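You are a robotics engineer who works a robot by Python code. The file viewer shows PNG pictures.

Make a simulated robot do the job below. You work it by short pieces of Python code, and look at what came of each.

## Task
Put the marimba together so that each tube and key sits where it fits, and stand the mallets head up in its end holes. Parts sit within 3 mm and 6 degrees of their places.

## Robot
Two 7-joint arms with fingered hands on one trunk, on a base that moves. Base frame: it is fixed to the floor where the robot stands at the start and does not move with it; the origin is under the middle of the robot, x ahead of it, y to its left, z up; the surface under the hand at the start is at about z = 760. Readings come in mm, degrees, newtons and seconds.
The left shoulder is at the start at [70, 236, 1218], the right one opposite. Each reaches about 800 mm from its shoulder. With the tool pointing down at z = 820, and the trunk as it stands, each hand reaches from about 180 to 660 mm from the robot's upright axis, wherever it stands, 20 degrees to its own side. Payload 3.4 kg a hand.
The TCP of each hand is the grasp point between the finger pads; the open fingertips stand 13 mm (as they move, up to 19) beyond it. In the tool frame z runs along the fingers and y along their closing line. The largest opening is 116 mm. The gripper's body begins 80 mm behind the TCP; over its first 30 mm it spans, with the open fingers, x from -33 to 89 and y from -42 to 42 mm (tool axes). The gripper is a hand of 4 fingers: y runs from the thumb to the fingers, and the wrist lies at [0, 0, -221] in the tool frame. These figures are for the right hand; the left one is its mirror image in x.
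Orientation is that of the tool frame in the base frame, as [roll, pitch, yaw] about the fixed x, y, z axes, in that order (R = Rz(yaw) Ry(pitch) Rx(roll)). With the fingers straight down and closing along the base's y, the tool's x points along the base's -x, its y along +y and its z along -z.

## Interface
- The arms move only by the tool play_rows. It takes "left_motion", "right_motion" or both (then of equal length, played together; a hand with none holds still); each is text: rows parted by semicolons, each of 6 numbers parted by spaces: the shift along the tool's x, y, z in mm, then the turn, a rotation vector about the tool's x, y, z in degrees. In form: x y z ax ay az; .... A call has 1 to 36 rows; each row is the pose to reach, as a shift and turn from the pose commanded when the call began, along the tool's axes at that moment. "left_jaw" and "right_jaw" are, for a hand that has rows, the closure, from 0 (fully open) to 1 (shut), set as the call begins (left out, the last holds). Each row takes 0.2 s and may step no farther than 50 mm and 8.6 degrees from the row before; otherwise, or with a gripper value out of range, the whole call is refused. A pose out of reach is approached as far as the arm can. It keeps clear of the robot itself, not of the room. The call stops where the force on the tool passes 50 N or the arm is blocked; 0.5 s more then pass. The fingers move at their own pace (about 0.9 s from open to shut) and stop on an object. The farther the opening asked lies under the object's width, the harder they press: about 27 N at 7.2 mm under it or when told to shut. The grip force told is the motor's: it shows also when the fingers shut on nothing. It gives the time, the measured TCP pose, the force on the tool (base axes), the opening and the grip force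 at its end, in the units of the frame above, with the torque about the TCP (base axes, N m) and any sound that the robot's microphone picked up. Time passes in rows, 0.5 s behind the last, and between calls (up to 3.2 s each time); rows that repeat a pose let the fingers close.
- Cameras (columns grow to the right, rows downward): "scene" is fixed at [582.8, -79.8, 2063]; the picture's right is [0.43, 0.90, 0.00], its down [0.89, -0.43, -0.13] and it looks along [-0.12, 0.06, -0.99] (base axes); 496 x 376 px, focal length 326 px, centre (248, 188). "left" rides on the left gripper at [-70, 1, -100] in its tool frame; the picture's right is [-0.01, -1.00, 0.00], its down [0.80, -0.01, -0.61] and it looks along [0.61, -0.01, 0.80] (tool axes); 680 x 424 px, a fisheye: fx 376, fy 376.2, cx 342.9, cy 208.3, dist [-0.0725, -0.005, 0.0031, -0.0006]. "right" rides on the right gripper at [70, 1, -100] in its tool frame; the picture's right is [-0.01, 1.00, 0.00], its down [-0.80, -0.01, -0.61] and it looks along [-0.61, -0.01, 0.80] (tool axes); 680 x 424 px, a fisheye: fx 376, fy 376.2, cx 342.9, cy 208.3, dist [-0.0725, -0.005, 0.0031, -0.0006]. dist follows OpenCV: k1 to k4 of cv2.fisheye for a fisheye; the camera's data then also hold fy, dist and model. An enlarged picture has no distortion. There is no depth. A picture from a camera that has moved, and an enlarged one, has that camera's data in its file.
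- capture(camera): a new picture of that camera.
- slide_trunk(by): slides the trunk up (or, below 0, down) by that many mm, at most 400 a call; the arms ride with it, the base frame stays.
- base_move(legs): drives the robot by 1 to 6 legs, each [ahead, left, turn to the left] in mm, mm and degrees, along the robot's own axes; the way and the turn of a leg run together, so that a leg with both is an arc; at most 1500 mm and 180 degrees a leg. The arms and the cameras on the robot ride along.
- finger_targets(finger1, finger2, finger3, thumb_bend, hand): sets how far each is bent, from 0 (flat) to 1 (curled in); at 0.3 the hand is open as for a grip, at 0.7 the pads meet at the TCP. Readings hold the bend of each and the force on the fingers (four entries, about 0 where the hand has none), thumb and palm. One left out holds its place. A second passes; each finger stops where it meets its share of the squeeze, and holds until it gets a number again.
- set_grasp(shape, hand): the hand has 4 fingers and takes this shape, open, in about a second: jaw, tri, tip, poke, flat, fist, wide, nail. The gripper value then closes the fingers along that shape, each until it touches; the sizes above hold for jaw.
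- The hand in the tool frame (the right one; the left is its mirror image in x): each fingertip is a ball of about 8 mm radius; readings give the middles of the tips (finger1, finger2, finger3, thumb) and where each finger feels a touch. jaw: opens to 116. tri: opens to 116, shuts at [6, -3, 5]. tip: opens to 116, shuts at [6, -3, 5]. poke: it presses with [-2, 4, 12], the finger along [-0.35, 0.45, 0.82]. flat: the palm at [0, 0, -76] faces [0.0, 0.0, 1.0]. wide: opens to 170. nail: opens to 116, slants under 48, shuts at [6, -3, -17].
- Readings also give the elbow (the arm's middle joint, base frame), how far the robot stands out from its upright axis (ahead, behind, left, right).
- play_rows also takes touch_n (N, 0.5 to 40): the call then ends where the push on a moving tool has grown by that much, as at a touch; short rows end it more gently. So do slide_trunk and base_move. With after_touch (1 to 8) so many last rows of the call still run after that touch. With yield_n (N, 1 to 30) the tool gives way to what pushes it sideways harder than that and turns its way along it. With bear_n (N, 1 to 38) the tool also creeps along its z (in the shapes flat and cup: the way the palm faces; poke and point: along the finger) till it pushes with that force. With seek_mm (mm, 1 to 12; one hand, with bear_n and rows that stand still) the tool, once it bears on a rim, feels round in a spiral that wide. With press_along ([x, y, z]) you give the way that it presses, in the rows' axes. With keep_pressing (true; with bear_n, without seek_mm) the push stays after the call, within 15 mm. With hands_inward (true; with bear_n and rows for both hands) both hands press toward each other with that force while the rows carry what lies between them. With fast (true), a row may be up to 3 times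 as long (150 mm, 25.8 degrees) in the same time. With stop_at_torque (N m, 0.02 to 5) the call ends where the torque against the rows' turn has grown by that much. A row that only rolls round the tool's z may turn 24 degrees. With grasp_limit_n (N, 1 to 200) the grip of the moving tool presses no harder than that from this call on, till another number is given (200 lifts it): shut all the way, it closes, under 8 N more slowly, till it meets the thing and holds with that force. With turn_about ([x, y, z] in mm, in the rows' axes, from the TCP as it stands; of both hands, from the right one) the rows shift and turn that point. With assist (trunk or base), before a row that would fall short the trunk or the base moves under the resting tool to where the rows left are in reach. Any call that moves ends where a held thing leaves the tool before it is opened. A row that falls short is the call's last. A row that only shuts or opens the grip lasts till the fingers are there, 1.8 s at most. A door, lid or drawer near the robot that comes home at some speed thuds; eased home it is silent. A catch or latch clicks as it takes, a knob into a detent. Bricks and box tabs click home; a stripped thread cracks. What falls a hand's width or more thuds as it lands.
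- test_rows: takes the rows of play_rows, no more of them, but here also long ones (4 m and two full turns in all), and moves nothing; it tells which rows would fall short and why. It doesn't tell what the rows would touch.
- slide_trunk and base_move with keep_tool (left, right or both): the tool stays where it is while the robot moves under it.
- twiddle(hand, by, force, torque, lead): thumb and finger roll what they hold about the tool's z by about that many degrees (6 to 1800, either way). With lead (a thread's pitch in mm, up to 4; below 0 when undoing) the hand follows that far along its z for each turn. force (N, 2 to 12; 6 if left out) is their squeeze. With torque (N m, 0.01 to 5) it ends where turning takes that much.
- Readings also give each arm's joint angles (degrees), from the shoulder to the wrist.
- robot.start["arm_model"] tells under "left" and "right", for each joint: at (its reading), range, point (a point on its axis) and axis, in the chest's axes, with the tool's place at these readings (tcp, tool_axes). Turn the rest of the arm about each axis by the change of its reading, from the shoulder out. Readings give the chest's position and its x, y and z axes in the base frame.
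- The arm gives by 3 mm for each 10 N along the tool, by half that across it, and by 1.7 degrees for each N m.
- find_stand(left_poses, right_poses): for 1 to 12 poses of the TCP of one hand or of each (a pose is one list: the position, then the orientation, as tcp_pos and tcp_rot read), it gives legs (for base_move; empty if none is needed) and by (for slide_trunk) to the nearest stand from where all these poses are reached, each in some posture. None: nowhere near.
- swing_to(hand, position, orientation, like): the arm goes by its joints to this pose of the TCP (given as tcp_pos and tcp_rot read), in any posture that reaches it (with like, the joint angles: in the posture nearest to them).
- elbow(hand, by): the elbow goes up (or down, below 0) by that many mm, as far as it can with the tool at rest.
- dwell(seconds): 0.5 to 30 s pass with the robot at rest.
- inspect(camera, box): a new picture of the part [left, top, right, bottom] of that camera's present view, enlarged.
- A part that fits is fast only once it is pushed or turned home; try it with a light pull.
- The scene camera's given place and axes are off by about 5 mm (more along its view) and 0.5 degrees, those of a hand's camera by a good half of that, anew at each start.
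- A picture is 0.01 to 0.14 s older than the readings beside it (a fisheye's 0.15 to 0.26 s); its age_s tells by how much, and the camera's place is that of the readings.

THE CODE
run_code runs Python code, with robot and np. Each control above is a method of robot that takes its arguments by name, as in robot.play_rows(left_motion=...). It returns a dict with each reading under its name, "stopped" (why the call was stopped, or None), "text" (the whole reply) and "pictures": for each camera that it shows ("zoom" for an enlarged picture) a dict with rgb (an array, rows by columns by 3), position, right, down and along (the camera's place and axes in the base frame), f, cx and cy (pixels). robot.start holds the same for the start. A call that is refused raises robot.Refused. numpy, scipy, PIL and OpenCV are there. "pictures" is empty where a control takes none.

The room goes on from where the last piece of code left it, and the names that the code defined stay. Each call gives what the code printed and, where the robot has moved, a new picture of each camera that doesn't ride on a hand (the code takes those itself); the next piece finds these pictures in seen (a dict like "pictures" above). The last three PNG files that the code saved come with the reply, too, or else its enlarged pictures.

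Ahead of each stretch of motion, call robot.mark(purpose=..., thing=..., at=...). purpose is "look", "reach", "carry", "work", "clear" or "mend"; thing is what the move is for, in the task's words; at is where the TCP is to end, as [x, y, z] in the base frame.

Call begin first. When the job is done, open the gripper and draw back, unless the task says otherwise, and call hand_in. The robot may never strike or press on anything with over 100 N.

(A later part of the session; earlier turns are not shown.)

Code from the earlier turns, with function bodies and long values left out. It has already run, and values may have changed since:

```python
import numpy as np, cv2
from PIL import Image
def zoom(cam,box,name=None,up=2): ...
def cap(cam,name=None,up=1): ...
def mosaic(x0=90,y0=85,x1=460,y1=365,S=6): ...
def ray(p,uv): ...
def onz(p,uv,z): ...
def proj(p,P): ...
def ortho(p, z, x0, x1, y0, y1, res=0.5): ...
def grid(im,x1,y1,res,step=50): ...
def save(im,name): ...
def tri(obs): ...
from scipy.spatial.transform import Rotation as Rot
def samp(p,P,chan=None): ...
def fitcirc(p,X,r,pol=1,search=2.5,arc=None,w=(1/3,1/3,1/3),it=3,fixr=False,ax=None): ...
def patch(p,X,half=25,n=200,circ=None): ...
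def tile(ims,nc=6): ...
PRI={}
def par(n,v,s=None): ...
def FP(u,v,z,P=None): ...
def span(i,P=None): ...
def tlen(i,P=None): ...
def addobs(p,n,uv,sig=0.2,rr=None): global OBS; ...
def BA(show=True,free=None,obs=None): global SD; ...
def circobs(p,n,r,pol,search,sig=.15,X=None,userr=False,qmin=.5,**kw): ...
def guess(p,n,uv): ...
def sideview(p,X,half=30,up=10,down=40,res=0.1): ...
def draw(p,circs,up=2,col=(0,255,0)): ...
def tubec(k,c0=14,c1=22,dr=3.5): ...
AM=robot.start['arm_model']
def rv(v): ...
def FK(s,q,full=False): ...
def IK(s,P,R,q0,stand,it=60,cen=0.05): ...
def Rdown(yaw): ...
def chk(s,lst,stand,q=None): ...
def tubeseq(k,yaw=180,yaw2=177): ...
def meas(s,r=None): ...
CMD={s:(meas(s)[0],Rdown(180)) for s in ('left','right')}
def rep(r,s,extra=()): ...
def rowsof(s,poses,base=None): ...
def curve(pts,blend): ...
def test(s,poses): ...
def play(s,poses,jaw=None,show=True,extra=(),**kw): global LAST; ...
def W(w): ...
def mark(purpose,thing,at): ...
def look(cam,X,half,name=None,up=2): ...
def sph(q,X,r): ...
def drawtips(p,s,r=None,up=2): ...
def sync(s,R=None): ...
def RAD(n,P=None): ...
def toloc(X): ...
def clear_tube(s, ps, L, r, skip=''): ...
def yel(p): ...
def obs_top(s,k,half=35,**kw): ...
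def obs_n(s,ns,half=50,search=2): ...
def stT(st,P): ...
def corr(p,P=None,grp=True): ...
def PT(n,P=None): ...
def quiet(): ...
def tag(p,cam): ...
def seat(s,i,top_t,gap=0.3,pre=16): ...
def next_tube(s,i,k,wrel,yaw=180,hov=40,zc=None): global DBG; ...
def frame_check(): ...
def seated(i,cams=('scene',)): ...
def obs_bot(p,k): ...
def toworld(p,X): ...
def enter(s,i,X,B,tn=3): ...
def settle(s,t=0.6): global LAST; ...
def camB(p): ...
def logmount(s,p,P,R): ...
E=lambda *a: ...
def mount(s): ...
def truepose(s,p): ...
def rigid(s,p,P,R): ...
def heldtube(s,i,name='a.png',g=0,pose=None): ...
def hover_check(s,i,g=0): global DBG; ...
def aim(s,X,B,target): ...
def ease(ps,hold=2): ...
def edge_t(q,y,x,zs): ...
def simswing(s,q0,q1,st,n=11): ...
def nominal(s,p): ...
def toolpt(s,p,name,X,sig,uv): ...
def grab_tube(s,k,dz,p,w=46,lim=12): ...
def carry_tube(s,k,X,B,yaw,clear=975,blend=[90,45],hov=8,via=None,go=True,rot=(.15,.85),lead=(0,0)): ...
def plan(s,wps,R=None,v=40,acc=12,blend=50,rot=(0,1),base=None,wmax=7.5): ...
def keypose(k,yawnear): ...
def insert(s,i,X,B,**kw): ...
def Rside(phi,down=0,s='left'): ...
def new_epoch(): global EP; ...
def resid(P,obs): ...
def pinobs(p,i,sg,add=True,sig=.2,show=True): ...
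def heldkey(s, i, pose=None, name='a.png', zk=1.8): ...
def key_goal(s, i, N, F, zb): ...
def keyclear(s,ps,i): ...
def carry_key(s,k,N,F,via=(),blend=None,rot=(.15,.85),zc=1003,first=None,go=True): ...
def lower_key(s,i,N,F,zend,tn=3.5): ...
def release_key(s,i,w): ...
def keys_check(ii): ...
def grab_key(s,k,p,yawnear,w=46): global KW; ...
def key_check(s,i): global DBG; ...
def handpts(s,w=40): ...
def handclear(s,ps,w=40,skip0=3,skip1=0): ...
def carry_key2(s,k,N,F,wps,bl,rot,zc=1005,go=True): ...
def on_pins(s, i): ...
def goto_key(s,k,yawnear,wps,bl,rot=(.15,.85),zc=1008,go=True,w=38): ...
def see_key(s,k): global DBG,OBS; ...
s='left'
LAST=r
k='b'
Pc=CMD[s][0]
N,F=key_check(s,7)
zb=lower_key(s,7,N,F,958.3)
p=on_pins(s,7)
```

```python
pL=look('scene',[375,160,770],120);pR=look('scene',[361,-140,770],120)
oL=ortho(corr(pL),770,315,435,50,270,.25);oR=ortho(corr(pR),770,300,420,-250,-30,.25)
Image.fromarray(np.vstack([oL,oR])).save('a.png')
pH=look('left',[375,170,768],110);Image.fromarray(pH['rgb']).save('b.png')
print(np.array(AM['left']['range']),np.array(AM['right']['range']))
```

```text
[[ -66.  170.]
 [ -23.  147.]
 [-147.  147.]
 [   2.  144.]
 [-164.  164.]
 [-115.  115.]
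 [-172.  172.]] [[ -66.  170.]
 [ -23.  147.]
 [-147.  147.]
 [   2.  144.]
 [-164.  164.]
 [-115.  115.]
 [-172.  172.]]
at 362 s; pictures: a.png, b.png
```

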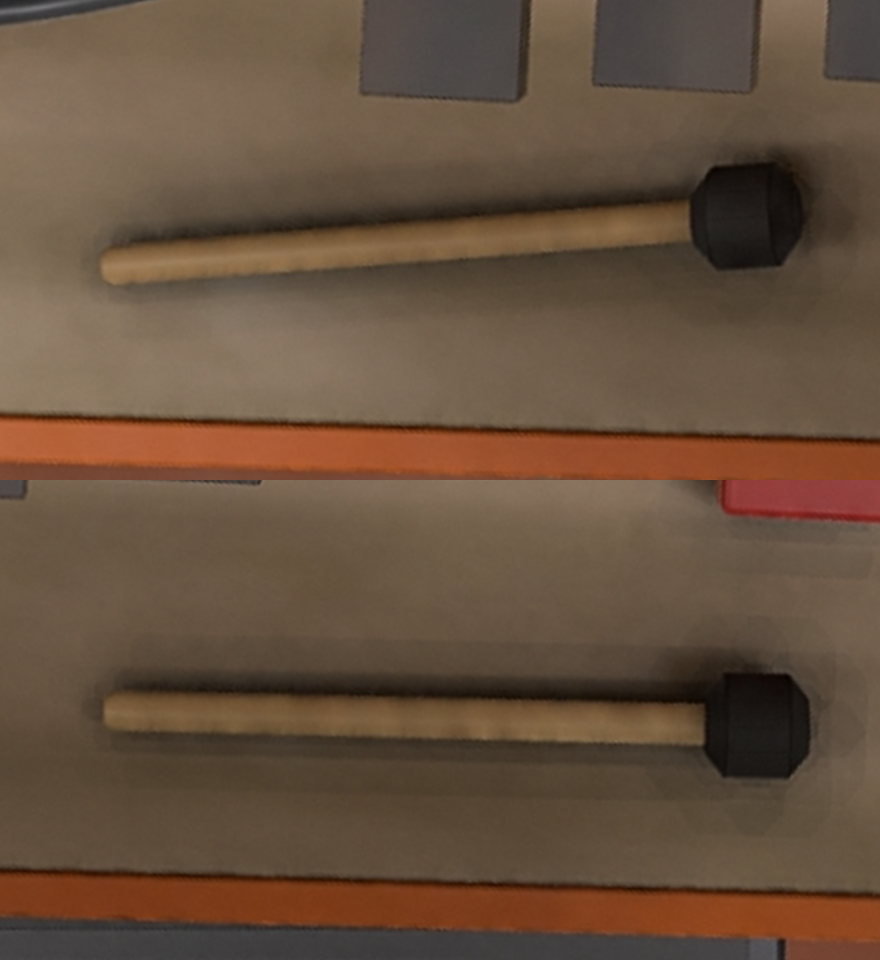

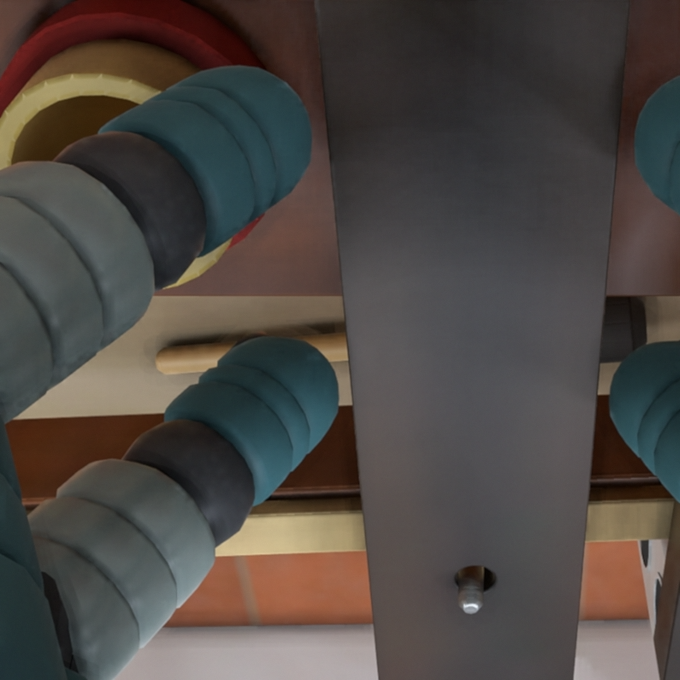

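```python
qL=np.array(LAST['left_joint angles']);qR=np.array(LAST['right_joint angles'])
Kh,ah=keypose('h',270);Ke,ae=keypose('e',270)
for stt in [(198,71,0,1157),(198,40,0,1157)]:
    print(stt)
    chk('right',[('pick8',Kh+[0,0,12],ah),('up',Kh+[0,0,110],ah),('mid',[480,-300,1008],290),('mid',[510,-50,1008],330),('pl8h',FP(150,0,1005),357),('pl8',FP(150,0,968),357),
      ('mid',[620,-250,1008],310),('pick9',Ke+[0,0,12],ae),('mid',[660,-380,1008],280),('mid',[590,-50,1008],330),('pl9h',FP(200,0,1005),357),('pl9',FP(200,0,968),357)],stt,qR)
print(robot.find_stand(right_poses=[list(Ke+[0,0,12])+[180,0,ae-360],list(FP(200,0,968))+[180,0,-3],list(FP(200,0,1005))+[180,0,-3],list(Kh+[0,0,12])+[180,0,ah-360]])['text'])
```

```text
(198, 71, 0, 1157)
pick8    [ 457 -391  773] err 0.0 marg 24 [  60  107  -99  120 -103   54   21] elbow [ 219 -435 1179]
up       [ 457 -391  871] err 0.0 marg 16 [ 63 118 -85 128 -92  68  16] elbow [ 175 -420 1205]
mid      [ 480 -300 1008] err 0.0 marg 6 [ 65 111 -52 138 -74  93  10] elbow [ 205 -429 1205]
mid      [ 510  -50 1008] err 0.0 marg 10 [ 93  47 -77 134 -78 100  28] elbow [ 471 -347 1174]
pl8h     [ 533  171 1005] err 0.0 marg 22 [104  -1 -89  94 -76  89   8] elbow [ 531 -133 1223]
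pl8      [533 171 968] err 0.0 marg 22 [103  -1 -95  95 -77  83   8] elbow [ 531 -132 1219]
mid      [ 620 -250 1008] err 0.0 marg 19 [ 111   73 -101  112  -81   96   -1] elbow [ 368 -418 1192]
pick9    [ 674 -442  773] err 0.0 marg 42 [  78   65 -105   64  -83   65    2] elbow [ 400 -402 1121]
mid      [ 660 -380 1008] err 0.0 marg 16 [105  75 -96  88 -86  99   3] elbow [ 362 -421 1181]
mid      [ 590  -50 1008] err 0.0 marg 25 [109  43 -97 117 -75  90  13] elbow [ 474 -332 1224]
pl9h     [ 536  221 1005] err 0.0 marg 12 [109 -11 -94  81 -71  86   4] elbow [ 515  -82 1240]
pl9      [536 221 968] err 0.0 marg 11 [105 -12 -97  82 -74  82   5] elbow [ 519  -81 1223]
(198, 40, 0, 1157)
pick8    [ 457 -391  773] err 0.0 marg 19 [  59  105  -99  125 -107   55   28] elbow [ 225 -467 1176]
up       [ 457 -391  871] err 0.0 marg 10 [ 63 117 -84 134 -94  69  22] elbow [ 180 -453 1203]
mid      [ 480 -300 1008] err 0.0 marg 3 [ 67 105 -52 141 -74  95  18] elbow [ 227 -466 1193]
mid      [ 510  -50 1008] err 0.0 marg 13 [ 95  40 -80 131 -78  98  32] elbow [ 491 -351 1183]
pl8h     [ 533  171 1005] err 0.0 marg 16 [104  -7 -90  87 -76  89   7] elbow [ 525 -133 1224]
pl8      [533 171 968] err 0.0 marg 16 [103  -7 -95  88 -76  84   7] elbow [ 526 -132 1217]
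mid      [ 620 -250 1008] err 0.0 marg 20 [ 112   69 -102  113  -79   95    4] elbow [ 384 -440 1199]
pick9    [ 674 -442  773] err 0.0 marg 42 [  78   66 -105   71  -86   64    9] elbow [ 398 -434 1123]
mid      [ 660 -380 1008] err 0.0 marg 17 [105  74 -96  92 -85  98   9] elbow [ 367 -450 1183]
mid      [ 590  -50 1008] err 0.0 marg 26 [108  37 -96 114 -75  89  16] elbow [ 490 -338 1229]
pl9h     [ 536  221 1005] err 0.0 marg 4 [108 -19 -93  72 -71  87   2] elbow [ 504  -82 1233]
pl9      [536 221 968] err 0.0 marg 4 [104 -19 -96  73 -74  84   3] elbow [ 509  -81 1214]
legs: [[75.0, 150.0, 0.0]]
by: 0.0
at 362 s; pictures: scene
```

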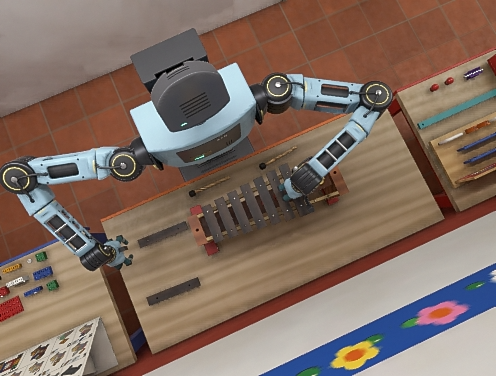

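```python
def pz(P,R):
    R=Rdown(R) if np.isscalar(R) else R
    return [float(x) for x in P]+[float(x) for x in Rot.from_matrix(R).as_euler('xyz',degrees=True)]
for n,l in [('pl9',[pz(FP(200,0,968),357)]),('pl9h',[pz(FP(200,0,1005),357)]),('pl8',[pz(FP(150,0,968),357),pz(FP(150,0,1005),357)]),('pick9',[pz(Ke+[0,0,12],ae)]),('pick8',[pz(Kh+[0,0,12],ah)]),
            ('pl9 330',[pz(FP(200,0,968),177),pz(FP(200,0,1005),177)])]:
    print(n,robot.find_stand(right_poses=l)['text'].replace('\n',' '))
```

```text
pl9 legs: [[75.0, 150.0, 0.0]] by: 0.0
pl9h legs: [[75.0, 150.0, 0.0]] by: 0.0
pl8 legs: [[75.0, 75.0, 0.0]] by: 0.0
pick9 legs: [] by: 0.0
pick8 legs: [] by: 0.0
pl9 330 legs: [[75.0, 150.0, 0.0]] by: 0.0
at 362 s; pictures: scene
```

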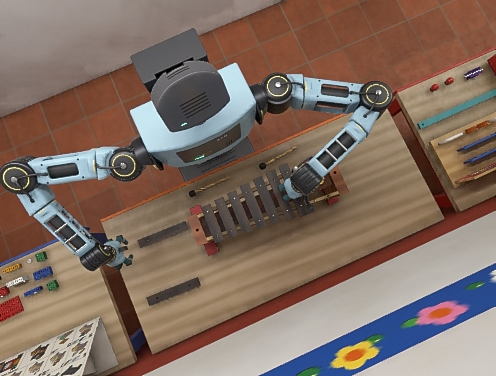

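```python
ML={'left':(np.array([368.3,245,765.5]),np.array([381.,83.3,773.5])),'right':(np.array([362.3,-55.8,765.5]),np.array([358.5,-219.3,773.5]))}
def mpick(s,L=108,tilt=6,pitch=True):
    Ft,Hd=ML[s];d=(Hd-Ft)/np.linalg.norm(Hd-Ft)
    if not pitch: d=d*[1,1,0];d/=np.linalg.norm(d)
    x=d if s=='right' else -d
    z=np.array([np.sin(np.radians(tilt)),0,-np.cos(np.radians(tilt))]);z=z-x*(z@x);z/=np.linalg.norm(z)
    A=Ft+L*(Hd-Ft)/np.linalg.norm(Hd-Ft)
    return A-5*z,np.array([x,np.cross(z,x),z]).T
def track(s,ps,stand,q,show=False):
    worst=999;jump=0;emax=0;out=[]
    for P,R in ps:
        q1,e,m,el=IK(s,P,R,q,stand,it=25);jump=max(jump,np.abs(q1-q).max());q=q1;worst=min(worst,m);emax=max(emax,e);out.append(q)
        if show: print(P.round(),q.round().astype(int),el.round().astype(int),round(e,1))
    return q,round(worst),round(jump),round(emax,1)
for stand in [(20,20,0,1157),(-20,20,0,1157),(20,20,0,1230)]:
  for s,sg,q0 in (('left',1,np.array([80,70,-90,110,-90,70,-130.])),('right',-1,qR)):
    P,R=mpick(s);q,e,m,el=IK(s,P,R,q0,stand);print(stand,s,'pick',q.round().astype(int),round(e,1),round(m))
    H=PT(('mh',sg))
    for phi in (0,30,50,70):
        Rf=Rside(-sg*phi,0,s)
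        ps=plan(s,[P+[-20,0,120],[380,H[1]+sg*20,1080],H+[0,0,150],H+[0,0,80]],R=Rf,blend=[40,80,20],rot=(.2,.75),base=(P,R))
        q1,w,j,e=track(s,ps,stand,q);print('   phi',phi,len(ps),q1.round().astype(int),'marg',w,'jump',j,'err',e)
```

```text
(20, 20, 0, 1157) left pick [  70   46 -102  122 -122   73  -92] 0.0 22
   phi 0 30 [ 163  147 -147  144 -164   37  -65] marg 0 jump 32 err 303.7
   phi 30 28 [  86   92 -112  125  -90  -22 -104] marg 0 jump 14 err 97.4
   phi 50 27 [  76   87  -98  108   26   35 -172] marg 0 jump 25 err 166.2
   phi 70 24 [  15   42    4   87  -53   76 -165] marg 0 jump 50 err 75.9
(20, 20, 0, 1157) right pick [  65   57  -99  128 -126   78   79] 0.0 16
   phi 0 32 [ -48  147    1  144 -164  103   76] marg 0 jump 104 err 661.2
   phi 30 35 [  93   98 -120  130  -92  -21 -106] marg 0 jump 56 err 487.9
   phi 50 39 [ -19  104  -14  114 -130  -43  -59] marg 0 jump 44 err 388.9
   phi 70 43 [ -47  126   -1   94 -128  -74  -52] marg 0 jump 43 err 388.0
(-20, 20, 0, 1157) left pick [  72   43 -101  114 -118   72  -98] 0.0 30
   phi 0 30 [ 169  147 -147  144 -164   37  -67] marg 0 jump 23 err 257.4
   phi 30 28 [  84   84 -108  117  -90  -22 -101] marg 0 jump 22 err 21.4
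   phi 50 27 [   6   44    4   99  -59   48 -159] marg 0 jump 61 err 102.9
   phi 70 24 [  26   38   -1   75  -57   79 -166] marg 0 jump 43 err 65.6
(-20, 20, 0, 1157) right pick [  67   54  -97  120 -122   77   74] 0.0 24
   phi 0 32 [  63   80  -91  144 -164   72   13] marg 0 jump 15 err 292.5
   phi 30 35 [ 105   89 -131  123  -88  -22 -105] marg 0 jump 46 err 422.4
   phi 50 39 [  49   85  -70  106 -158  -33  -36] marg 0 jump 27 err 364.4
   phi 70 43 [ -56  131    7   84 -125  -77  -48] marg 0 jump 18 err 307.6
(20, 20, 0, 1230) left pick [  62   41 -105  112 -130   66  -93] 0.0 32
   phi 0 30 [ 161  147 -147  144 -164   28  -83] marg 0 jump 15 err 282.8
   phi 30 28 [ 150  136 -147  124  -57   14 -170] marg 0 jump 22 err 200.4
   phi 50 27 [ 170  147 -147  105  -68   58 -165] marg 0 jump 19 err 183.3
   phi 70 24 [  15   28   12   78  -67   86 -171] marg 0 jump 64 err 152.2
(20, 20, 0, 1230) right pick [  59   52 -103  118 -134   70   80] 0.0 26
   phi 0 32 [ -66  147    5  142 -164  113   78] marg 0 jump 59 err 429.7
   phi 30 35 [ -66  147  -11  144 -164  115  109] marg 0 jump 76 err 746.9
   phi 50 39 [-55 113   5 106  64  56 106] marg 0 jump 260 err 924.3
   phi 70 43 [  86   73 -123   86 -157  -64  -41] marg 0 jump 47 err 334.5
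at 362 s; pictures: none, as the robot has not moved
```

```python
rng=np.random.default_rng(0)
def sols(s,P,R,stand,n=40,qref=None):
    rg=np.array(AM[s]['range']);out=[]
    for i in range(n):
        q0=rg[:,0]+(rg[:,1]-rg[:,0])*rng.uniform(.15,.85,7);q0[:4]=[rng.uniform(0,110),rng.uniform(10,90),rng.uniform(-110,0),rng.uniform(60,120)]
        q,e,m,el=IK(s,P,R,q0,stand,it=70,cen=0.03)
        if e<1 and m>8: out.append((q,m,el))
    return out
for stand in [(0,20,0,1157),(0,20,0,1260)]:
  for s,sg,q0 in (('left',1,np.array([80,70,-90,110,-90,70,-130.])),('right',-1,qR)):
    P,R=mpick(s);qp,e,m,el=IK(s,P,R,q0,stand);print(stand,s,'pick',qp.round().astype(int),el.round())
    H=PT(('mh',sg))
    for phi in (0,30,60,90):
        S=sols(s,H+[0,0,90],Rside(-sg*phi,0,s),stand,25)
        S.sort(key=lambda t:np.abs(t[0]-qp).max()*.5+np.linalg.norm(t[0]-qp))
        for q,m,el in S[:2]: print('   phi',phi,q.round().astype(int),'m',round(m),'el',el.round(),'dq',np.abs(q-qp).max().round())
```

```text
(0, 20, 0, 1157) left pick [  71   44 -101  118 -120   72  -95] [ 269.  427. 1081.]
   phi 0 [  93   76 -120  134  -29  -63 -158] m 10 el [ 159.  515. 1148.] dq 136.0
   phi 0 [ 100   75 -127  134  -29  -64 -156] m 10 el [ 163.  514. 1156.] dq 137.0
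   phi 30 [  83   89 -106  122  -89  -20 -103] m 22 el [  98.  529. 1145.] dq 92.0
   phi 30 [  90   89 -114  122  -88  -20 -103] m 22 el [  99.  529. 1146.] dq 93.0
   phi 60 [  10   45    4   94  -54   61 -162] m 10 el [131. 451. 974.] dq 105.0
   phi 60 [  12   35   11   94  -65   69 -157] m 15 el [141. 419. 948.] dq 112.0
   phi 90 [  45   36  -11   52  125 -104    8] m 11 el [ 248.  411. 1020.] dq 245.0
   phi 90 [  46   38  -16   52  130 -102    7] m 13 el [ 245.  419. 1025.] dq 250.0
(0, 20, 0, 1157) right pick [  66   55  -98  125 -124   77   76] [ 230. -424. 1082.]
   phi 30 [ -31   68   15  127 -134   -2  -72] m 17 el [  43. -472. 1061.] dq 148.0
   phi 30 [  57   94  -83  127  -87  -22 -106] m 17 el [  78. -491. 1155.] dq 182.0
   phi 60 [ 29  83 -46 101   5  45 159] m 13 el [ 112. -484. 1119.] dq 129.0
   phi 60 [ 104   83 -127  101   20   47  149] m 20 el [ 125. -485. 1154.] dq 144.0
   phi 90 [  36   32    4   64  118 -106   15] m 9 el [ 227. -361.  986.] dq 242.0
   phi 90 [  36   39   -7   64  128 -101   12] m 14 el [ 218. -384. 1000.] dq 252.0
(0, 20, 0, 1260) left pick [  60   38 -105  103 -130   62  -96] [ 265.  402. 1137.]
   phi 0 [  43   69  -84  121  -49  -61 -154] m 18 el [ 155.  501. 1170.] dq 123.0
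   phi 0 [  57   69 -100  121  -47  -65 -150] m 22 el [ 171.  501. 1188.] dq 126.0
   phi 30 [  54   79  -93  109  -99  -34 -101] m 35 el [ 132.  519. 1211.] dq 95.0
   phi 30 [  41   79  -78  109 -101  -31 -100] m 35 el [ 125.  519. 1202.] dq 93.0
   phi 60 [  82   68 -121   81   34   57  132] m 26 el [ 191.  500. 1227.] dq 228.0
   phi 60 [  82   67 -122   81   34   57  132] m 25 el [ 192.  500. 1228.] dq 228.0
   phi 90 [  73   36 -124   25 -152 -105  -31] m 10 el [ 287.  399. 1175.] dq 166.0
   phi 90 [  73   36 -125   25 -152 -105  -31] m 10 el [ 287.  399. 1176.] dq 166.0
(0, 20, 0, 1260) right pick [  57   48 -104  109 -134   65   77] [ 236. -399. 1144.]
   phi 0 [-23  22  -5 126 -42 -19 149] m 18 el [  -4. -314. 1013.] dq 99.0
   phi 0 [-23  22  -5 126 -42 -19 149] m 18 el [  -4. -314. 1013.] dq 99.0
   phi 30 [-22  54  -3 115   1  12 137] m 29 el [  34. -436. 1099.] dq 134.0
   phi 30 [ -19   66  -12  115 -131  -16  -84] m 29 el [  56. -462. 1139.] dq 162.0
   phi 60 [  67   74 -104   89 -155  -53  -46] m 9 el [ 157. -472. 1216.] dq 123.0
   phi 60 [ 20  70 -44  89   0  50 151] m 21 el [ 125. -466. 1162.] dq 134.0
   phi 90 [ 55  50 -73  47 -11  94 158] m 14 el [ 235. -408. 1156.] dq 123.0
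   phi 90 [ 59  50 -81  47  -6  94 156] m 16 el [ 238. -409. 1164.] dq 128.0
at 362 s; pictures: none, as the robot has not moved
```

```python
s='left';P0=CMD[s][0];Pw=np.array([565,295,1015.]);Rw=Rdown(94.4)
ps=plan(s,[np.r_[P0[:2],1010],Pw],R=Rw,blend=[22],rot=(.15,1),wmax=8,acc=11);hc=handclear(s,ps,38);print(len(ps),hc);t=test(s,ps)
assert 'every row is in reach' in t['text'] and hc>10
mark('clear','key 7',Pw);r=play(s,ps,jaw=W(38))
def test_shift(s,lst,sh):
    ps=[(np.array(P)-sh,Rdown(R) if np.isscalar(R) else R) for P,R in lst];t=robot.test_rows(**{s+'_motion':rowsof(s,ps)});print(sh,t['text'][:500].split('right fingertips')[0].split('left fingertips')[0])
for sh in ([0,140,0],[0,170,0],[40,150,0],[0,200,0]):
    test_shift('right',[(Kh+[0,0,12],ah),(Kh+[0,0,110],ah),([490,-300,1008],290),([510,-50,1008],330),(FP(150,0,1005),357),(FP(150,0,968),357),(FP(150,0,1005),357),([620,-250,1008],310),(Ke+[0,0,12],ae),([660,-380,1008],280),([590,-50,1008],330),(FP(200,0,1005),357),(FP(200,0,968),357)],np.array(sh))
```

```text
15 16.2
test: every row is in reach
left fingertips at the last pose, as now bent (base frame): [[594.0, 279.0, 1009.0], [591.0, 317.0, 1009.0], [538.0, 313.0, 1009.0], [541.0, 276.0, 1009.0]]
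t 365.4 stopped: None
  tcp_pos [567.5, 295.7, 1013.9];  tcp_rot [-179.8, 0.1, 94.2];  force [0.6, -0.3, 0.7];  moment [0.0, 0.02, 0.01];  grip_width 37.6;  gripper_force 0.1;  joint angles [89.2, 87.9, -74.5, 121.2, -82.2, 102.5, -141.5];
  > left joints allow a turn about the tool's z of: [30.0, -310.0]
[  0 140   0] every row is in reach

[  0 170   0] every row is in reach

[ 40 150   0] right hand would fall short: row 4, 5, 6, 7, 8 (row 4: joint 4 at its end (1 is at the shoulder); short by 231.0 mm and 36.0 degrees; another posture of the arm reaches the last pose; with assist the robot looks for a place from which the rows are in reach)

[  0 200   0] every row is in reach
at 365 s; pictures: scene
```

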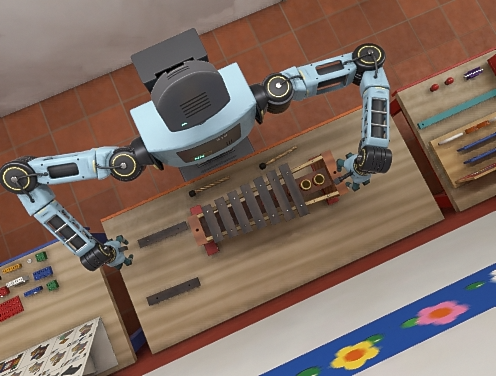

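```python
s='right';k='h'
mark('reach','key 8',Kh+[0,0,13])
r=robot.base_move(legs=[[0,140,0]]);LAST=r;print(r['stopped'],r['robot x, y, heading'],r['left_tcp_pos'],r['right_tcp_pos'],r['right_tcp_rot'],r['chest position'])
for h in ('left','right'): sync(h,meas(h)[1])
ps=ease(plan(s,[Kh+[0,0,33]],R=Rdown(ah),acc=9));print(len(ps));t=test(s,ps)
assert not r['stopped'] and np.linalg.norm((CMD[s][0]-Kh)[:2])<25
r=play(s,ps,jaw=W(44))
p=see_key(s,k)
```

```text
None [195.7, 71.7, -0.2] [564.9, 439.4, 1011.8] [458.0, -390.1, 835.2] [-180.0, 0.2, -93.6] [197.9, 72.9, 1159.0]
9
test: every row is in reach
right fingertips at the last pose, as now bent (base frame): [[429.0, -410.0, 789.0], [431.0, -372.0, 789.0], [485.0, -375.0, 789.0], [483.0, -412.0, 789.0]]
t 369.0 stopped: None
  tcp_pos [456.5, -391.9, 793.8];  tcp_rot [-180.0, 0.2, -93.6];  force [0.1, -0.4, 0.7];  moment [-0.01, 0.0, 0.0];  grip_width 45.0;  gripper_force 0.1;  joint angles [65.8, 110.1, -100.3, 122.3, -101.4, 57.7, 18.3];
  > right joints allow a turn about the tool's z of: [150.0, -190.0]
('kh', 'h', 1) [ 0.14 -0.08] 3.21 0.99; ('kh', 'h', -1) [0.13 0.27] 3.36 0.76; true-cmd [-0.05  0.37 -0.71]
at 369 s; pictures: scene, a.png
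```

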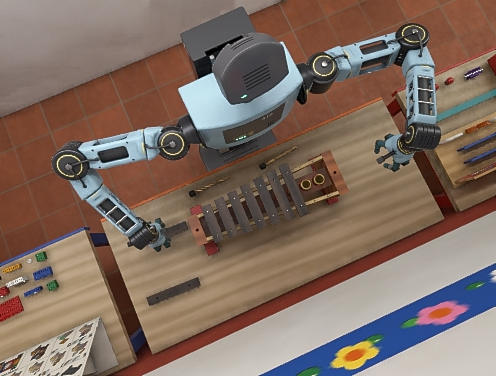

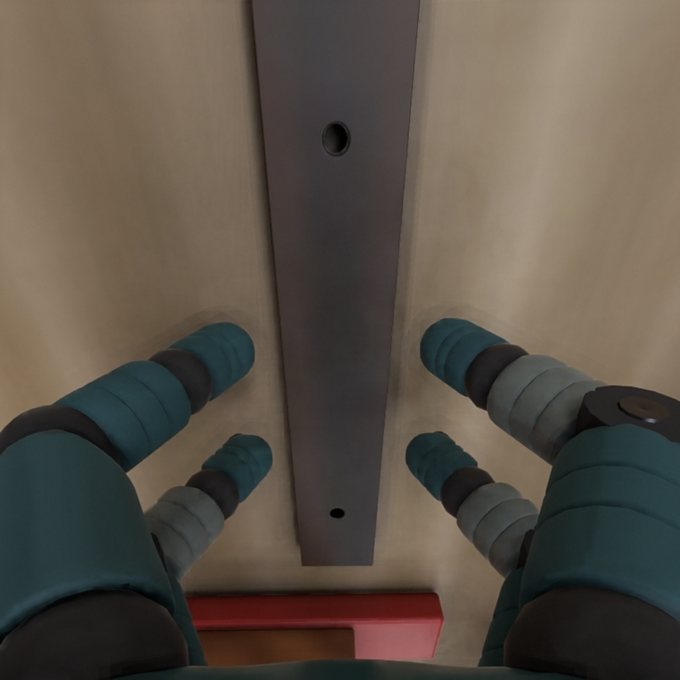

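```python
N,F=grab_key(s,k,p,270,w=44)
Pc=CMD[s][0]
wp=[Pc+[0,0,80],[510,-385,1010],[545,-120,1008]];bl=[35,55,80]
ps=carry_key2(s,k,N,F,wp,bl,(.18,.88),go=False)
print(track(s,ps,(198,73,0,1159),np.array(LAST['right_joint angles'])))
```

```text
at [-0.05  0.23  0.21] True [-0.2, -1.4, 3.3]
t 373.0 stopped: None
  tcp_pos [456.3, -393.0, 773.9];  tcp_rot [180.0, -0.2, -94.0];  force [0.7, 0.1, 2.4];  moment [0.06, 0.03, 0.0];  grip_width 28.4;  gripper_force 12.4;  joint angles [64.2, 107.5, -102.3, 120.2, -103.6, 54.5, 20.4];  fingertips [[19.8, 23.3, 5.3], [-18.9, 23.2, 5.1], [-18.8, -21.9, 4.7], [17.8, -22.3, 4.4]];  finger forces [12.2, 12.5, 11.4, 0.0, 11.8, 0.0];
  > right joints allow a turn about the tool's z of: [150.0, -190.0]
[[18.1, 18.3, 5.3], [-19.2, 17.7, 5.6], [-19.3, -17.1, 5.9], [18.4, -16.8, 5.4]]
 hole [62.72  0.76  1.8 ] r 3.40 q 0.88; hole [-64.89   0.64   1.8 ] r 3.29 q 0.93;
 edges -16.96 16.92 w 33.88 near [62.72  0.76  1.8 ] far [-63.84   0.63   0.98] pitch -0.37
31 clear 16.2 25.9
test: every row is in reach
right fingertips at the last pose, as now bent (base frame): [[550.0, 147.0, 979.0], [513.0, 149.0, 979.0], [515.0, 194.0, 979.0], [552.0, 192.0, 979.0]]
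(array([108.53801562,  -1.00442101, -97.12318447,  95.31503199,
       -72.26627965,  81.28214323,   6.83256795]), 8, 9, np.float64(0.0))
at 373 s; pictures: scene, a.png
```

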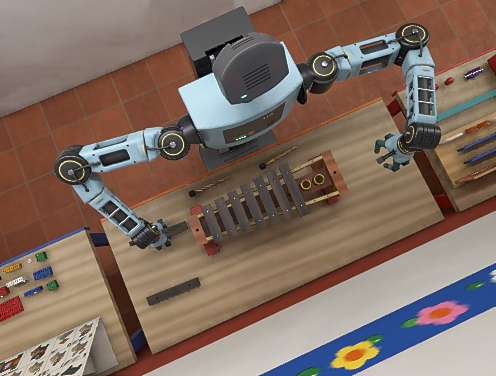

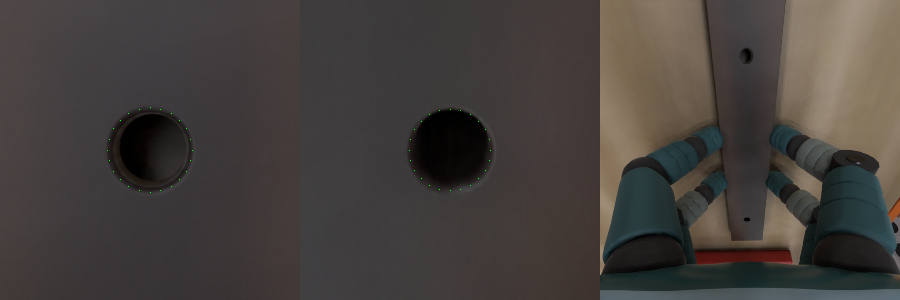

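```python
wp=[Pc+[0,0,80],[510,-395,1014],[545,-120,1010]];bl=[35,50,80]
r=carry_key2(s,k,N,F,wp,bl,(.18,.88))
KW=None
N,F=key_check(s,8)
```

```text
32 clear 23.2 26.2
test: every row is in reach
right fingertips at the last pose, as now bent (base frame): [[550.0, 147.0, 979.0], [513.0, 149.0, 979.0], [515.0, 194.0, 979.0], [552.0, 192.0, 979.0]]
t 380.3 stopped: None
  tcp_pos [532.7, 171.9, 984.7];  tcp_rot [-179.9, -0.6, -2.8];  force [0.5, 1.1, -1.3];  moment [0.04, -0.02, 0.01];  grip_width 28.6;  gripper_force 11.8;  joint angles [92.0, -0.4, -83.0, 96.9, -87.9, 96.6, 10.3];  fingertips [[18.9, 21.3, 4.7], [-18.9, 23.2, 5.1], [-18.9, -21.7, 4.2], [18.0, -22.3, 3.7]];  finger forces [11.7, 10.6, 10.7, 0.1, 11.7, 0.0];
  > right joints allow a turn about the tool's z of: [160.0, -180.0]
[(6, ([-1.12, -2.21], 1.07)), (7, ([-1.0, -2.27], 1.08)), (9, ([-1.15, -1.47], 1.13))]
[(6, ([-0.07, 0.28], 1.08)), (7, ([-0.02, -0.12], 1.04)), (9, ([-0.02, 0.03], 1.13))]
 hole [63.12  0.41  1.8 ] r 3.09 q 0.77; hole [-64.42   0.39   1.8 ] r 3.21 q 0.93;
 edges -16.84 17.08 w 33.92 near [63.12  0.41  1.8 ] far [-63.43   0.39   1.03] pitch -0.35
 hole bottom - pin tip [-0.56  1.8   3.96]
 hole bottom - pin tip [-0.6   0.92  3.55]
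 fr [525.06  21.53  -3.08] true-cmd [-1.4   0.25 -1.57] true-read [-0.11  1.13 -1.86]
at 380 s; pictures: scene, b.png, a.png
```

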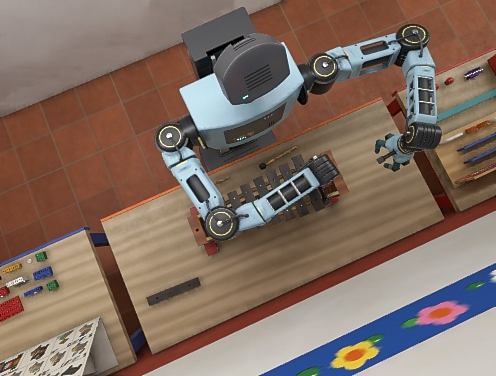

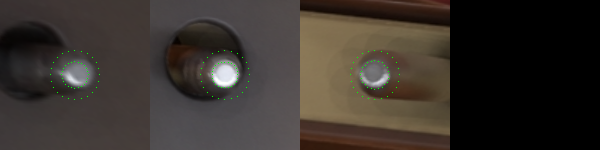

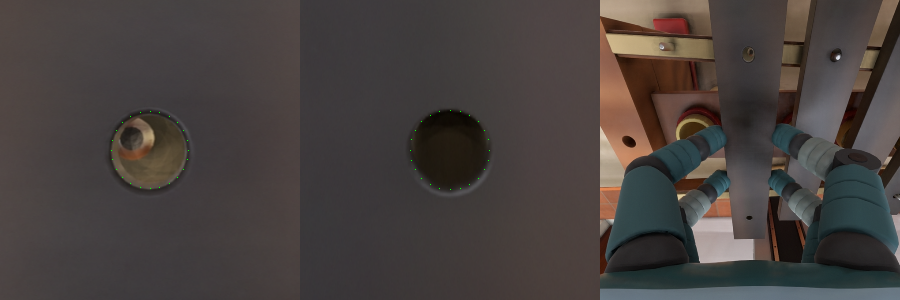

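```python
ph8=look(s,PT(('mh',1)),22);Image.fromarray(ph8['rgb']).save('b.png')
zb=lower_key(s,8,N,F,958.3); assert zb<962
release_key(s,8,38); p=on_pins(s,8); frame_check()
```

```text
shift [ 0.7  -1.33 -3.76] turn [-0.17  0.2  -0.4 ]
t 382.4 stopped: None
  tcp_pos [533.7, 169.8, 971.5];  tcp_rot [179.5, -0.3, -3.1];  force [0.7, -0.7, -0.9];  moment [0.02, 0.01, 0.0];  grip_width 28.8;  gripper_force 12.1;  joint angles [91.1, -0.4, -84.2, 96.9, -88.6, 96.0, 10.7];  finger forces [12.0, 10.8, 11.0, 0.1, 11.6, 0.0];
  > right joints allow a turn about the tool's z of: [160.0, -180.0]
underside at 958.89
t 383.7 stopped: None
  tcp_pos [533.5, 169.6, 971.2];  tcp_rot [179.5, -0.3, -3.1];  force [-0.1, -0.2, 0.6];  moment [-0.01, -0.03, 0.0];  grip_width 36.7;  gripper_force 0.1;  joint angles [91.0, -0.3, -84.3, 97.0, -88.6, 95.9, 10.7];  finger forces [0.1, 0.0, 0.0, 0.0, 0.0, 0.1];
  > right joints allow a turn about the tool's z of: [160.0, -180.0]
frame [([0.04, -0.04], np.float64(1.0)), ([-1.69, 2.64], np.float64(0.39))]
at 384 s; pictures: scene, b.png, c.png
```

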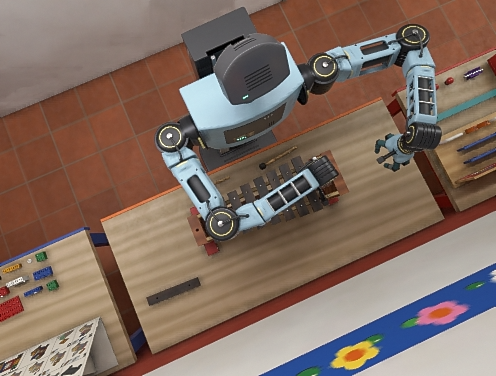

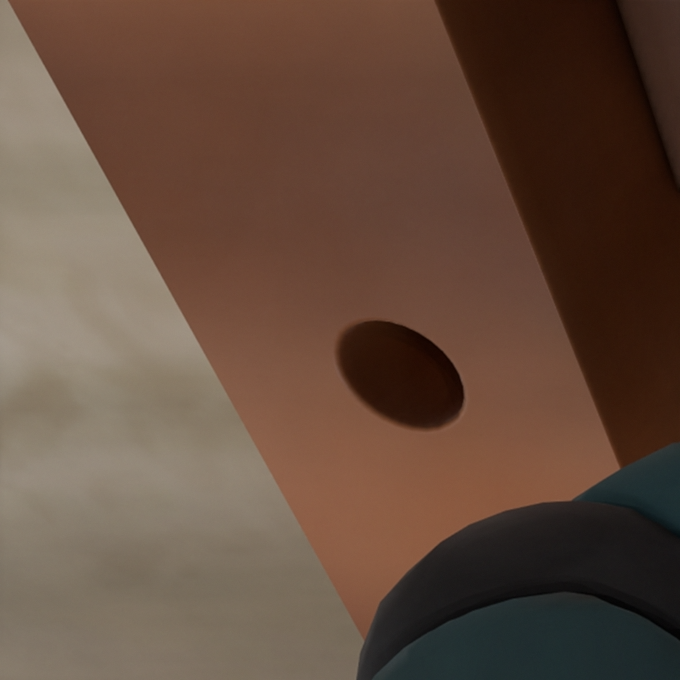

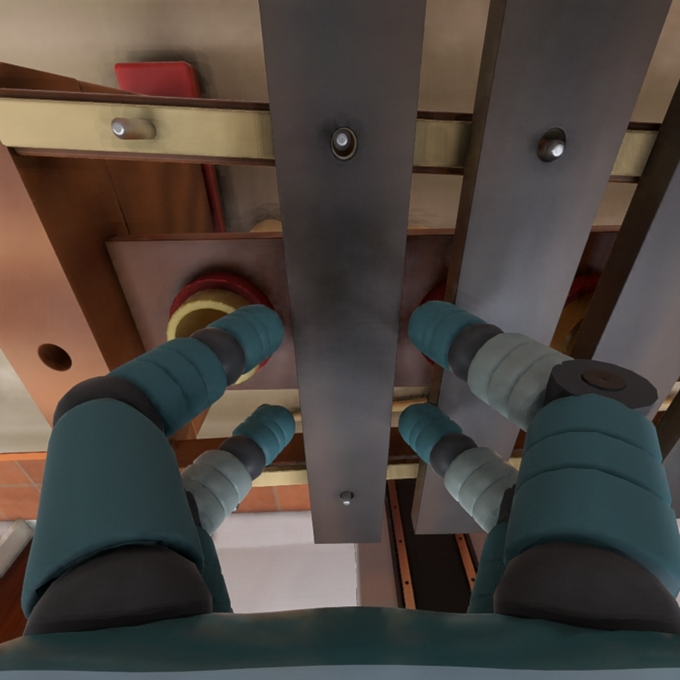

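```python
X,rr,ql=fitcirc(corr(ph8),PT(('mh',1)),5.65,1,2);print('hole',(X-PT(('mh',1))).round(2),rr,ql)
k='e';K,a=keypose(k,270)
p=goto_key(s,k,270,[[600,-150,1008],[665,-385,1008],K+[0,0,110]],[80,60,45])
```

```text
hole [0.01 0.03 0.  ] 5.738310903456297 1.0
28 28.4
test: every row is in reach
right fingertips at the last pose, as now bent (base frame): [[646.0, -460.0, 788.0], [649.0, -423.0, 788.0], [702.0, -427.0, 788.0], [700.0, -464.0, 788.0]]
t 390.0 stopped: None
  tcp_pos [673.9, -444.0, 792.9];  tcp_rot [-179.8, -0.1, -94.5];  force [-0.2, 0.2, 0.2];  moment [-0.02, 0.02, 0.03];  grip_width 36.4;  gripper_force 0.0;  joint angles [67.0, 68.6, -85.0, 67.3, -91.4, 71.2, 3.1];
  > right joints allow a turn about the tool's z of: [170.0, -170.0]
('kh', 'e', 1) [-1.65  0.63] 3.23 0.92; ('kh', 'e', -1) [-1.39  0.73] 2.75 0.51; true-cmd [ 0.42 -1.33 -1.36]
at 390 s; pictures: scene, a.png
```

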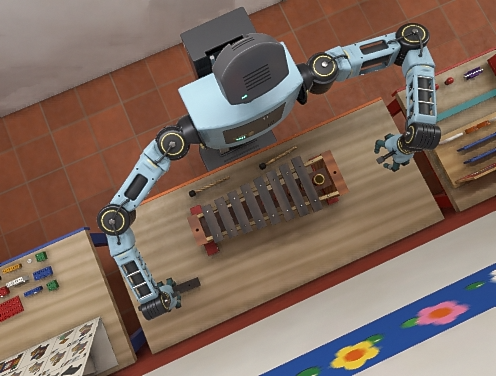

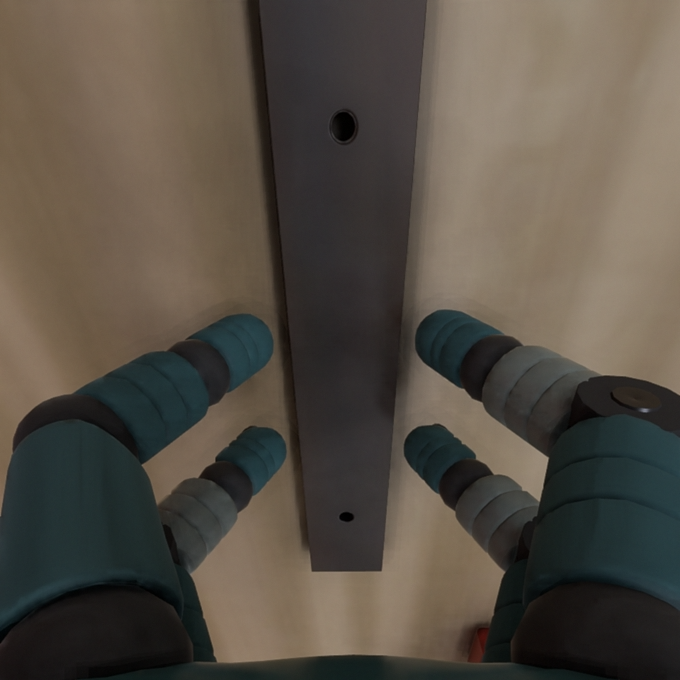

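```python
N,F=grab_key(s,k,p,270,w=44)
Pc=CMD[s][0]
wp=[Pc+[0,0,85],[665,-405,1014],[590,-100,1010]];bl=[35,50,80]
ps=carry_key2(s,k,N,F,wp,bl,(.18,.88),go=False);frame_check()
```

```text
at [-0.45  1.16  0.08] True [-0.2, 0.6, 0.9]
t 394.4 stopped: None
  tcp_pos [673.5, -441.3, 773.1];  tcp_rot [179.7, 0.2, -94.5];  force [-0.2, 0.1, 0.0];  moment [-0.01, -0.02, -0.02];  grip_width 30.1;  gripper_force 12.6;  joint angles [65.0, 66.6, -85.3, 64.6, -90.8, 69.4, 2.2];  fingertips [[18.8, 22.1, 4.8], [-19.7, 22.2, 6.1], [-19.7, -22.2, 5.0], [19.0, -22.5, 3.5]];  finger forces [11.5, 11.4, 11.3, 0.0, 11.5, 0.0];
  > right joints allow a turn about the tool's z of: [170.0, -170.0]
[[19.2, 17.3, 5.1], [-18.7, 17.3, 5.3], [-18.9, -16.3, 5.2], [19.2, -17.0, 3.7]]
 hole [66.99  0.14  1.8 ] r 3.39 q 0.66; hole [-65.53   0.25   1.8 ] r 3.25 q 0.90;
 edges -17.12 16.96 w 34.08 near [66.99  0.14  1.8 ] far [-65.07   0.25   1.44] pitch -0.16
34 clear 23.7 26.2
test: every row is in reach
right fingertips at the last pose, as now bent (base frame): [[551.0, 197.0, 980.0], [513.0, 199.0, 980.0], [516.0, 243.0, 980.0], [554.0, 241.0, 981.0]]
frame [([0.03, -0.03], np.float64(0.99)), ([-0.1, -0.02], np.float64(1.0))]
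at 394 s; pictures: scene, a.png
```

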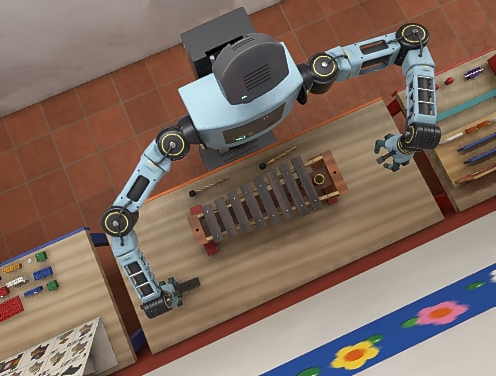

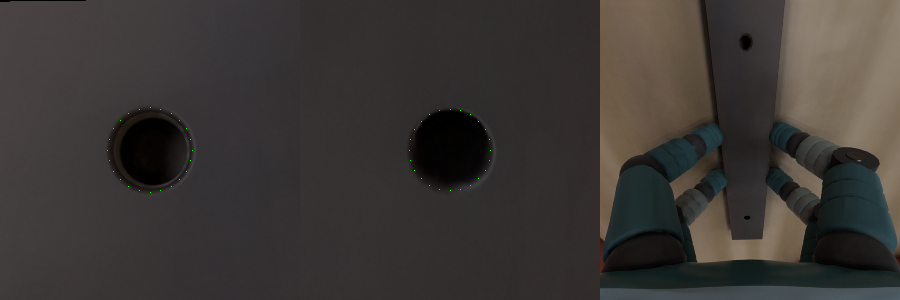

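```python
r=carry_key2(s,k,N,F,wp,bl,(.18,.88))
KW=None
pp=look(s,PT(('mh',1)),22);PRI[pp['grp']]=(np.zeros(6),np.array([.9]*3+[.13]*3))
print(circobs(pp,('mh',1),5.7,1,3,qmin=.6))
N,F=key_check(s,9)
```

```text
34 clear 23.7 26.2
test: every row is in reach
right fingertips at the last pose, as now bent (base frame): [[551.0, 197.0, 980.0], [513.0, 199.0, 980.0], [516.0, 243.0, 980.0], [554.0, 241.0, 981.0]]
t 402.1 stopped: None
  tcp_pos [531.1, 219.2, 986.2];  tcp_rot [-179.9, -0.1, -3.1];  force [-0.1, -0.9, -0.9];  moment [0.02, -0.01, 0.0];  grip_width 30.1;  gripper_force 12.1;  joint angles [90.5, -10.6, -83.0, 84.9, -90.4, 96.8, 8.7];  fingertips [[18.8, 22.1, 4.8], [-19.7, 22.2, 6.1], [-18.5, -21.7, 4.3], [19.0, -22.5, 3.5]];  finger forces [11.1, 11.1, 11.2, 0.1, 10.8, 0.1];
  > right joints allow a turn about the tool's z of: [160.0, -180.0]
(array([-0.95746102, -1.47373252,  0.        ]), np.float64(5.766995827451148), np.float64(0.4888888888888889))
[(7, ([-0.89, -1.96], 1.18)), (8, ([-0.77, -2.04], 1.08))]
[(7, ([-0.05, 0.17], 1.19)), (8, ([-0.02, -0.07], 1.06))]
 hole [66.84 -0.33  1.8 ] r 2.85 q 0.73; hole [-6.544e+01 -4.000e-02  1.800e+00] r 3.18 q 1.00;
 edges -17.12 17.08 w 34.20 near [66.84 -0.33  1.8 ] far [-6.521e+01 -4.000e-02  1.620e+00] pitch -0.08
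 hole bottom - pin tip [-2.63  0.73  5.72]
 hole bottom - pin tip [-2.65  0.35  5.44]
 fr [525.01  21.46  -3.08] true-cmd [-2.58  0.05  0.02] true-read [ 1.16  2.34 -1.24]
at 402 s; pictures: scene, b.png, a.png
```

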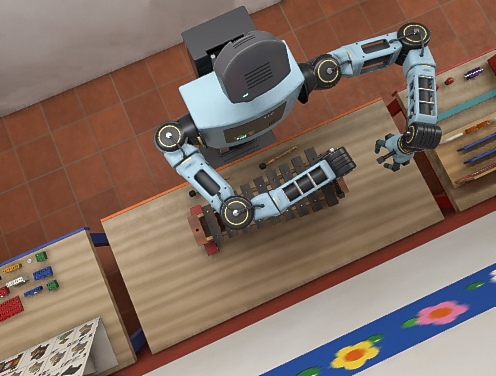

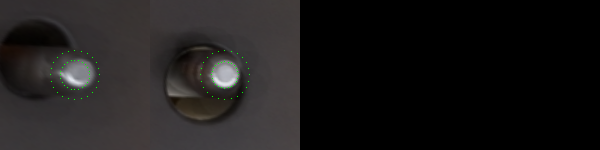

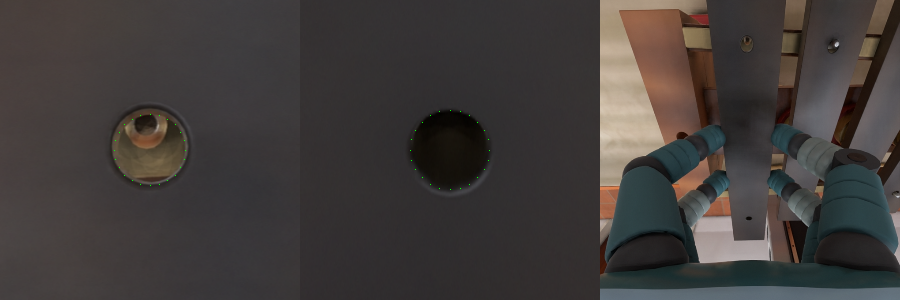

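```python
N=N+[.3,0,0];F=F+[.3,0,0]
zb=lower_key(s,9,N,F,958.3); assert zb<962
release_key(s,9,38); p=on_pins(s,9); frame_check()
```

```text
shift [ 2.38 -0.5  -5.58] turn [-0.11  0.13 -0.17]
t 404.0 stopped: None
  tcp_pos [534.6, 219.2, 971.5];  tcp_rot [-179.9, 0.0, -3.1];  force [-0.5, 1.4, -0.5];  moment [0.02, -0.02, -0.05];  grip_width 29.9;  gripper_force 11.7;  joint angles [89.3, -10.2, -84.5, 85.0, -91.5, 95.4, 8.2];  finger forces [10.9, 10.8, 11.8, 0.0, 11.2, 0.1];
  > right joints allow a turn about the tool's z of: [160.0, -180.0]
underside at 958.59
t 405.0 stopped: None
  tcp_pos [534.8, 218.7, 971.6];  tcp_rot [-180.0, -0.1, -3.1];  force [-0.3, 1.2, 0.3];  moment [0.02, 0.02, 0.02];  grip_width 36.0;  gripper_force 0.1;  joint angles [89.3, -10.1, -84.5, 85.0, -91.5, 95.4, 8.2];  finger forces [0.3, 0.4, 0.0, 0.0, 0.1, 0.1];
  > right joints allow a turn about the tool's z of: [160.0, -180.0]
frame [([0.04, -0.03], np.float64(0.99)), ([-19.0, -1.45], np.float64(0.22))]
at 405 s; pictures: scene, c.png
```

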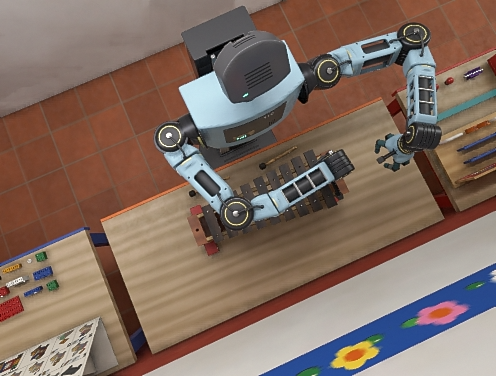

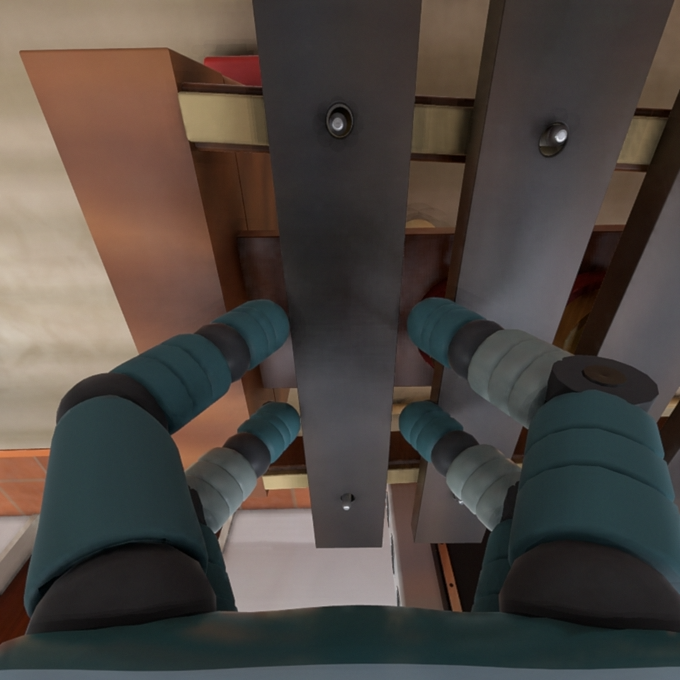

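```python
s='right';P0=CMD[s][0];Pw=np.array([535,-112,1015.]);Rw=Rdown(268.7)
ps=plan(s,[np.r_[P0[:2],1010],Pw],R=Rw,blend=[22],rot=(.12,1),wmax=8,acc=11);hc=handclear(s,ps,38);print(len(ps),hc);t=test(s,ps)
assert 'every row is in reach' in t['text'] and hc>10
mark('clear','key 9',Pw);r=play(s,ps,jaw=W(36))
frame_check()
p=look('scene',FP(120,0,960),190,'a.png',2)
```

```text
16 27.2
test: every row is in reach
right fingertips at the last pose, as now bent (base frame): [[508.0, -132.0, 1010.0], [509.0, -94.0, 1010.0], [561.0, -95.0, 1010.0], [560.0, -133.0, 1010.0]]
t 408.8 stopped: None
  tcp_pos [535.2, -112.2, 1014.2];  tcp_rot [-179.9, -0.1, -91.2];  force [1.1, -0.2, -0.1];  moment [-0.03, 0.01, 0.0];  grip_width 36.0;  gripper_force 0.0;  joint angles [91.4, 61.8, -76.4, 134.2, -79.3, 100.1, 74.7];
  > right joints allow a turn about the tool's z of: [100.0, -240.0]
frame [([-0.29, 1.65], np.float64(0.29)), ([-0.09, -0.01], np.float64(1.0))]
at 409 s; pictures: scene, a.png
```

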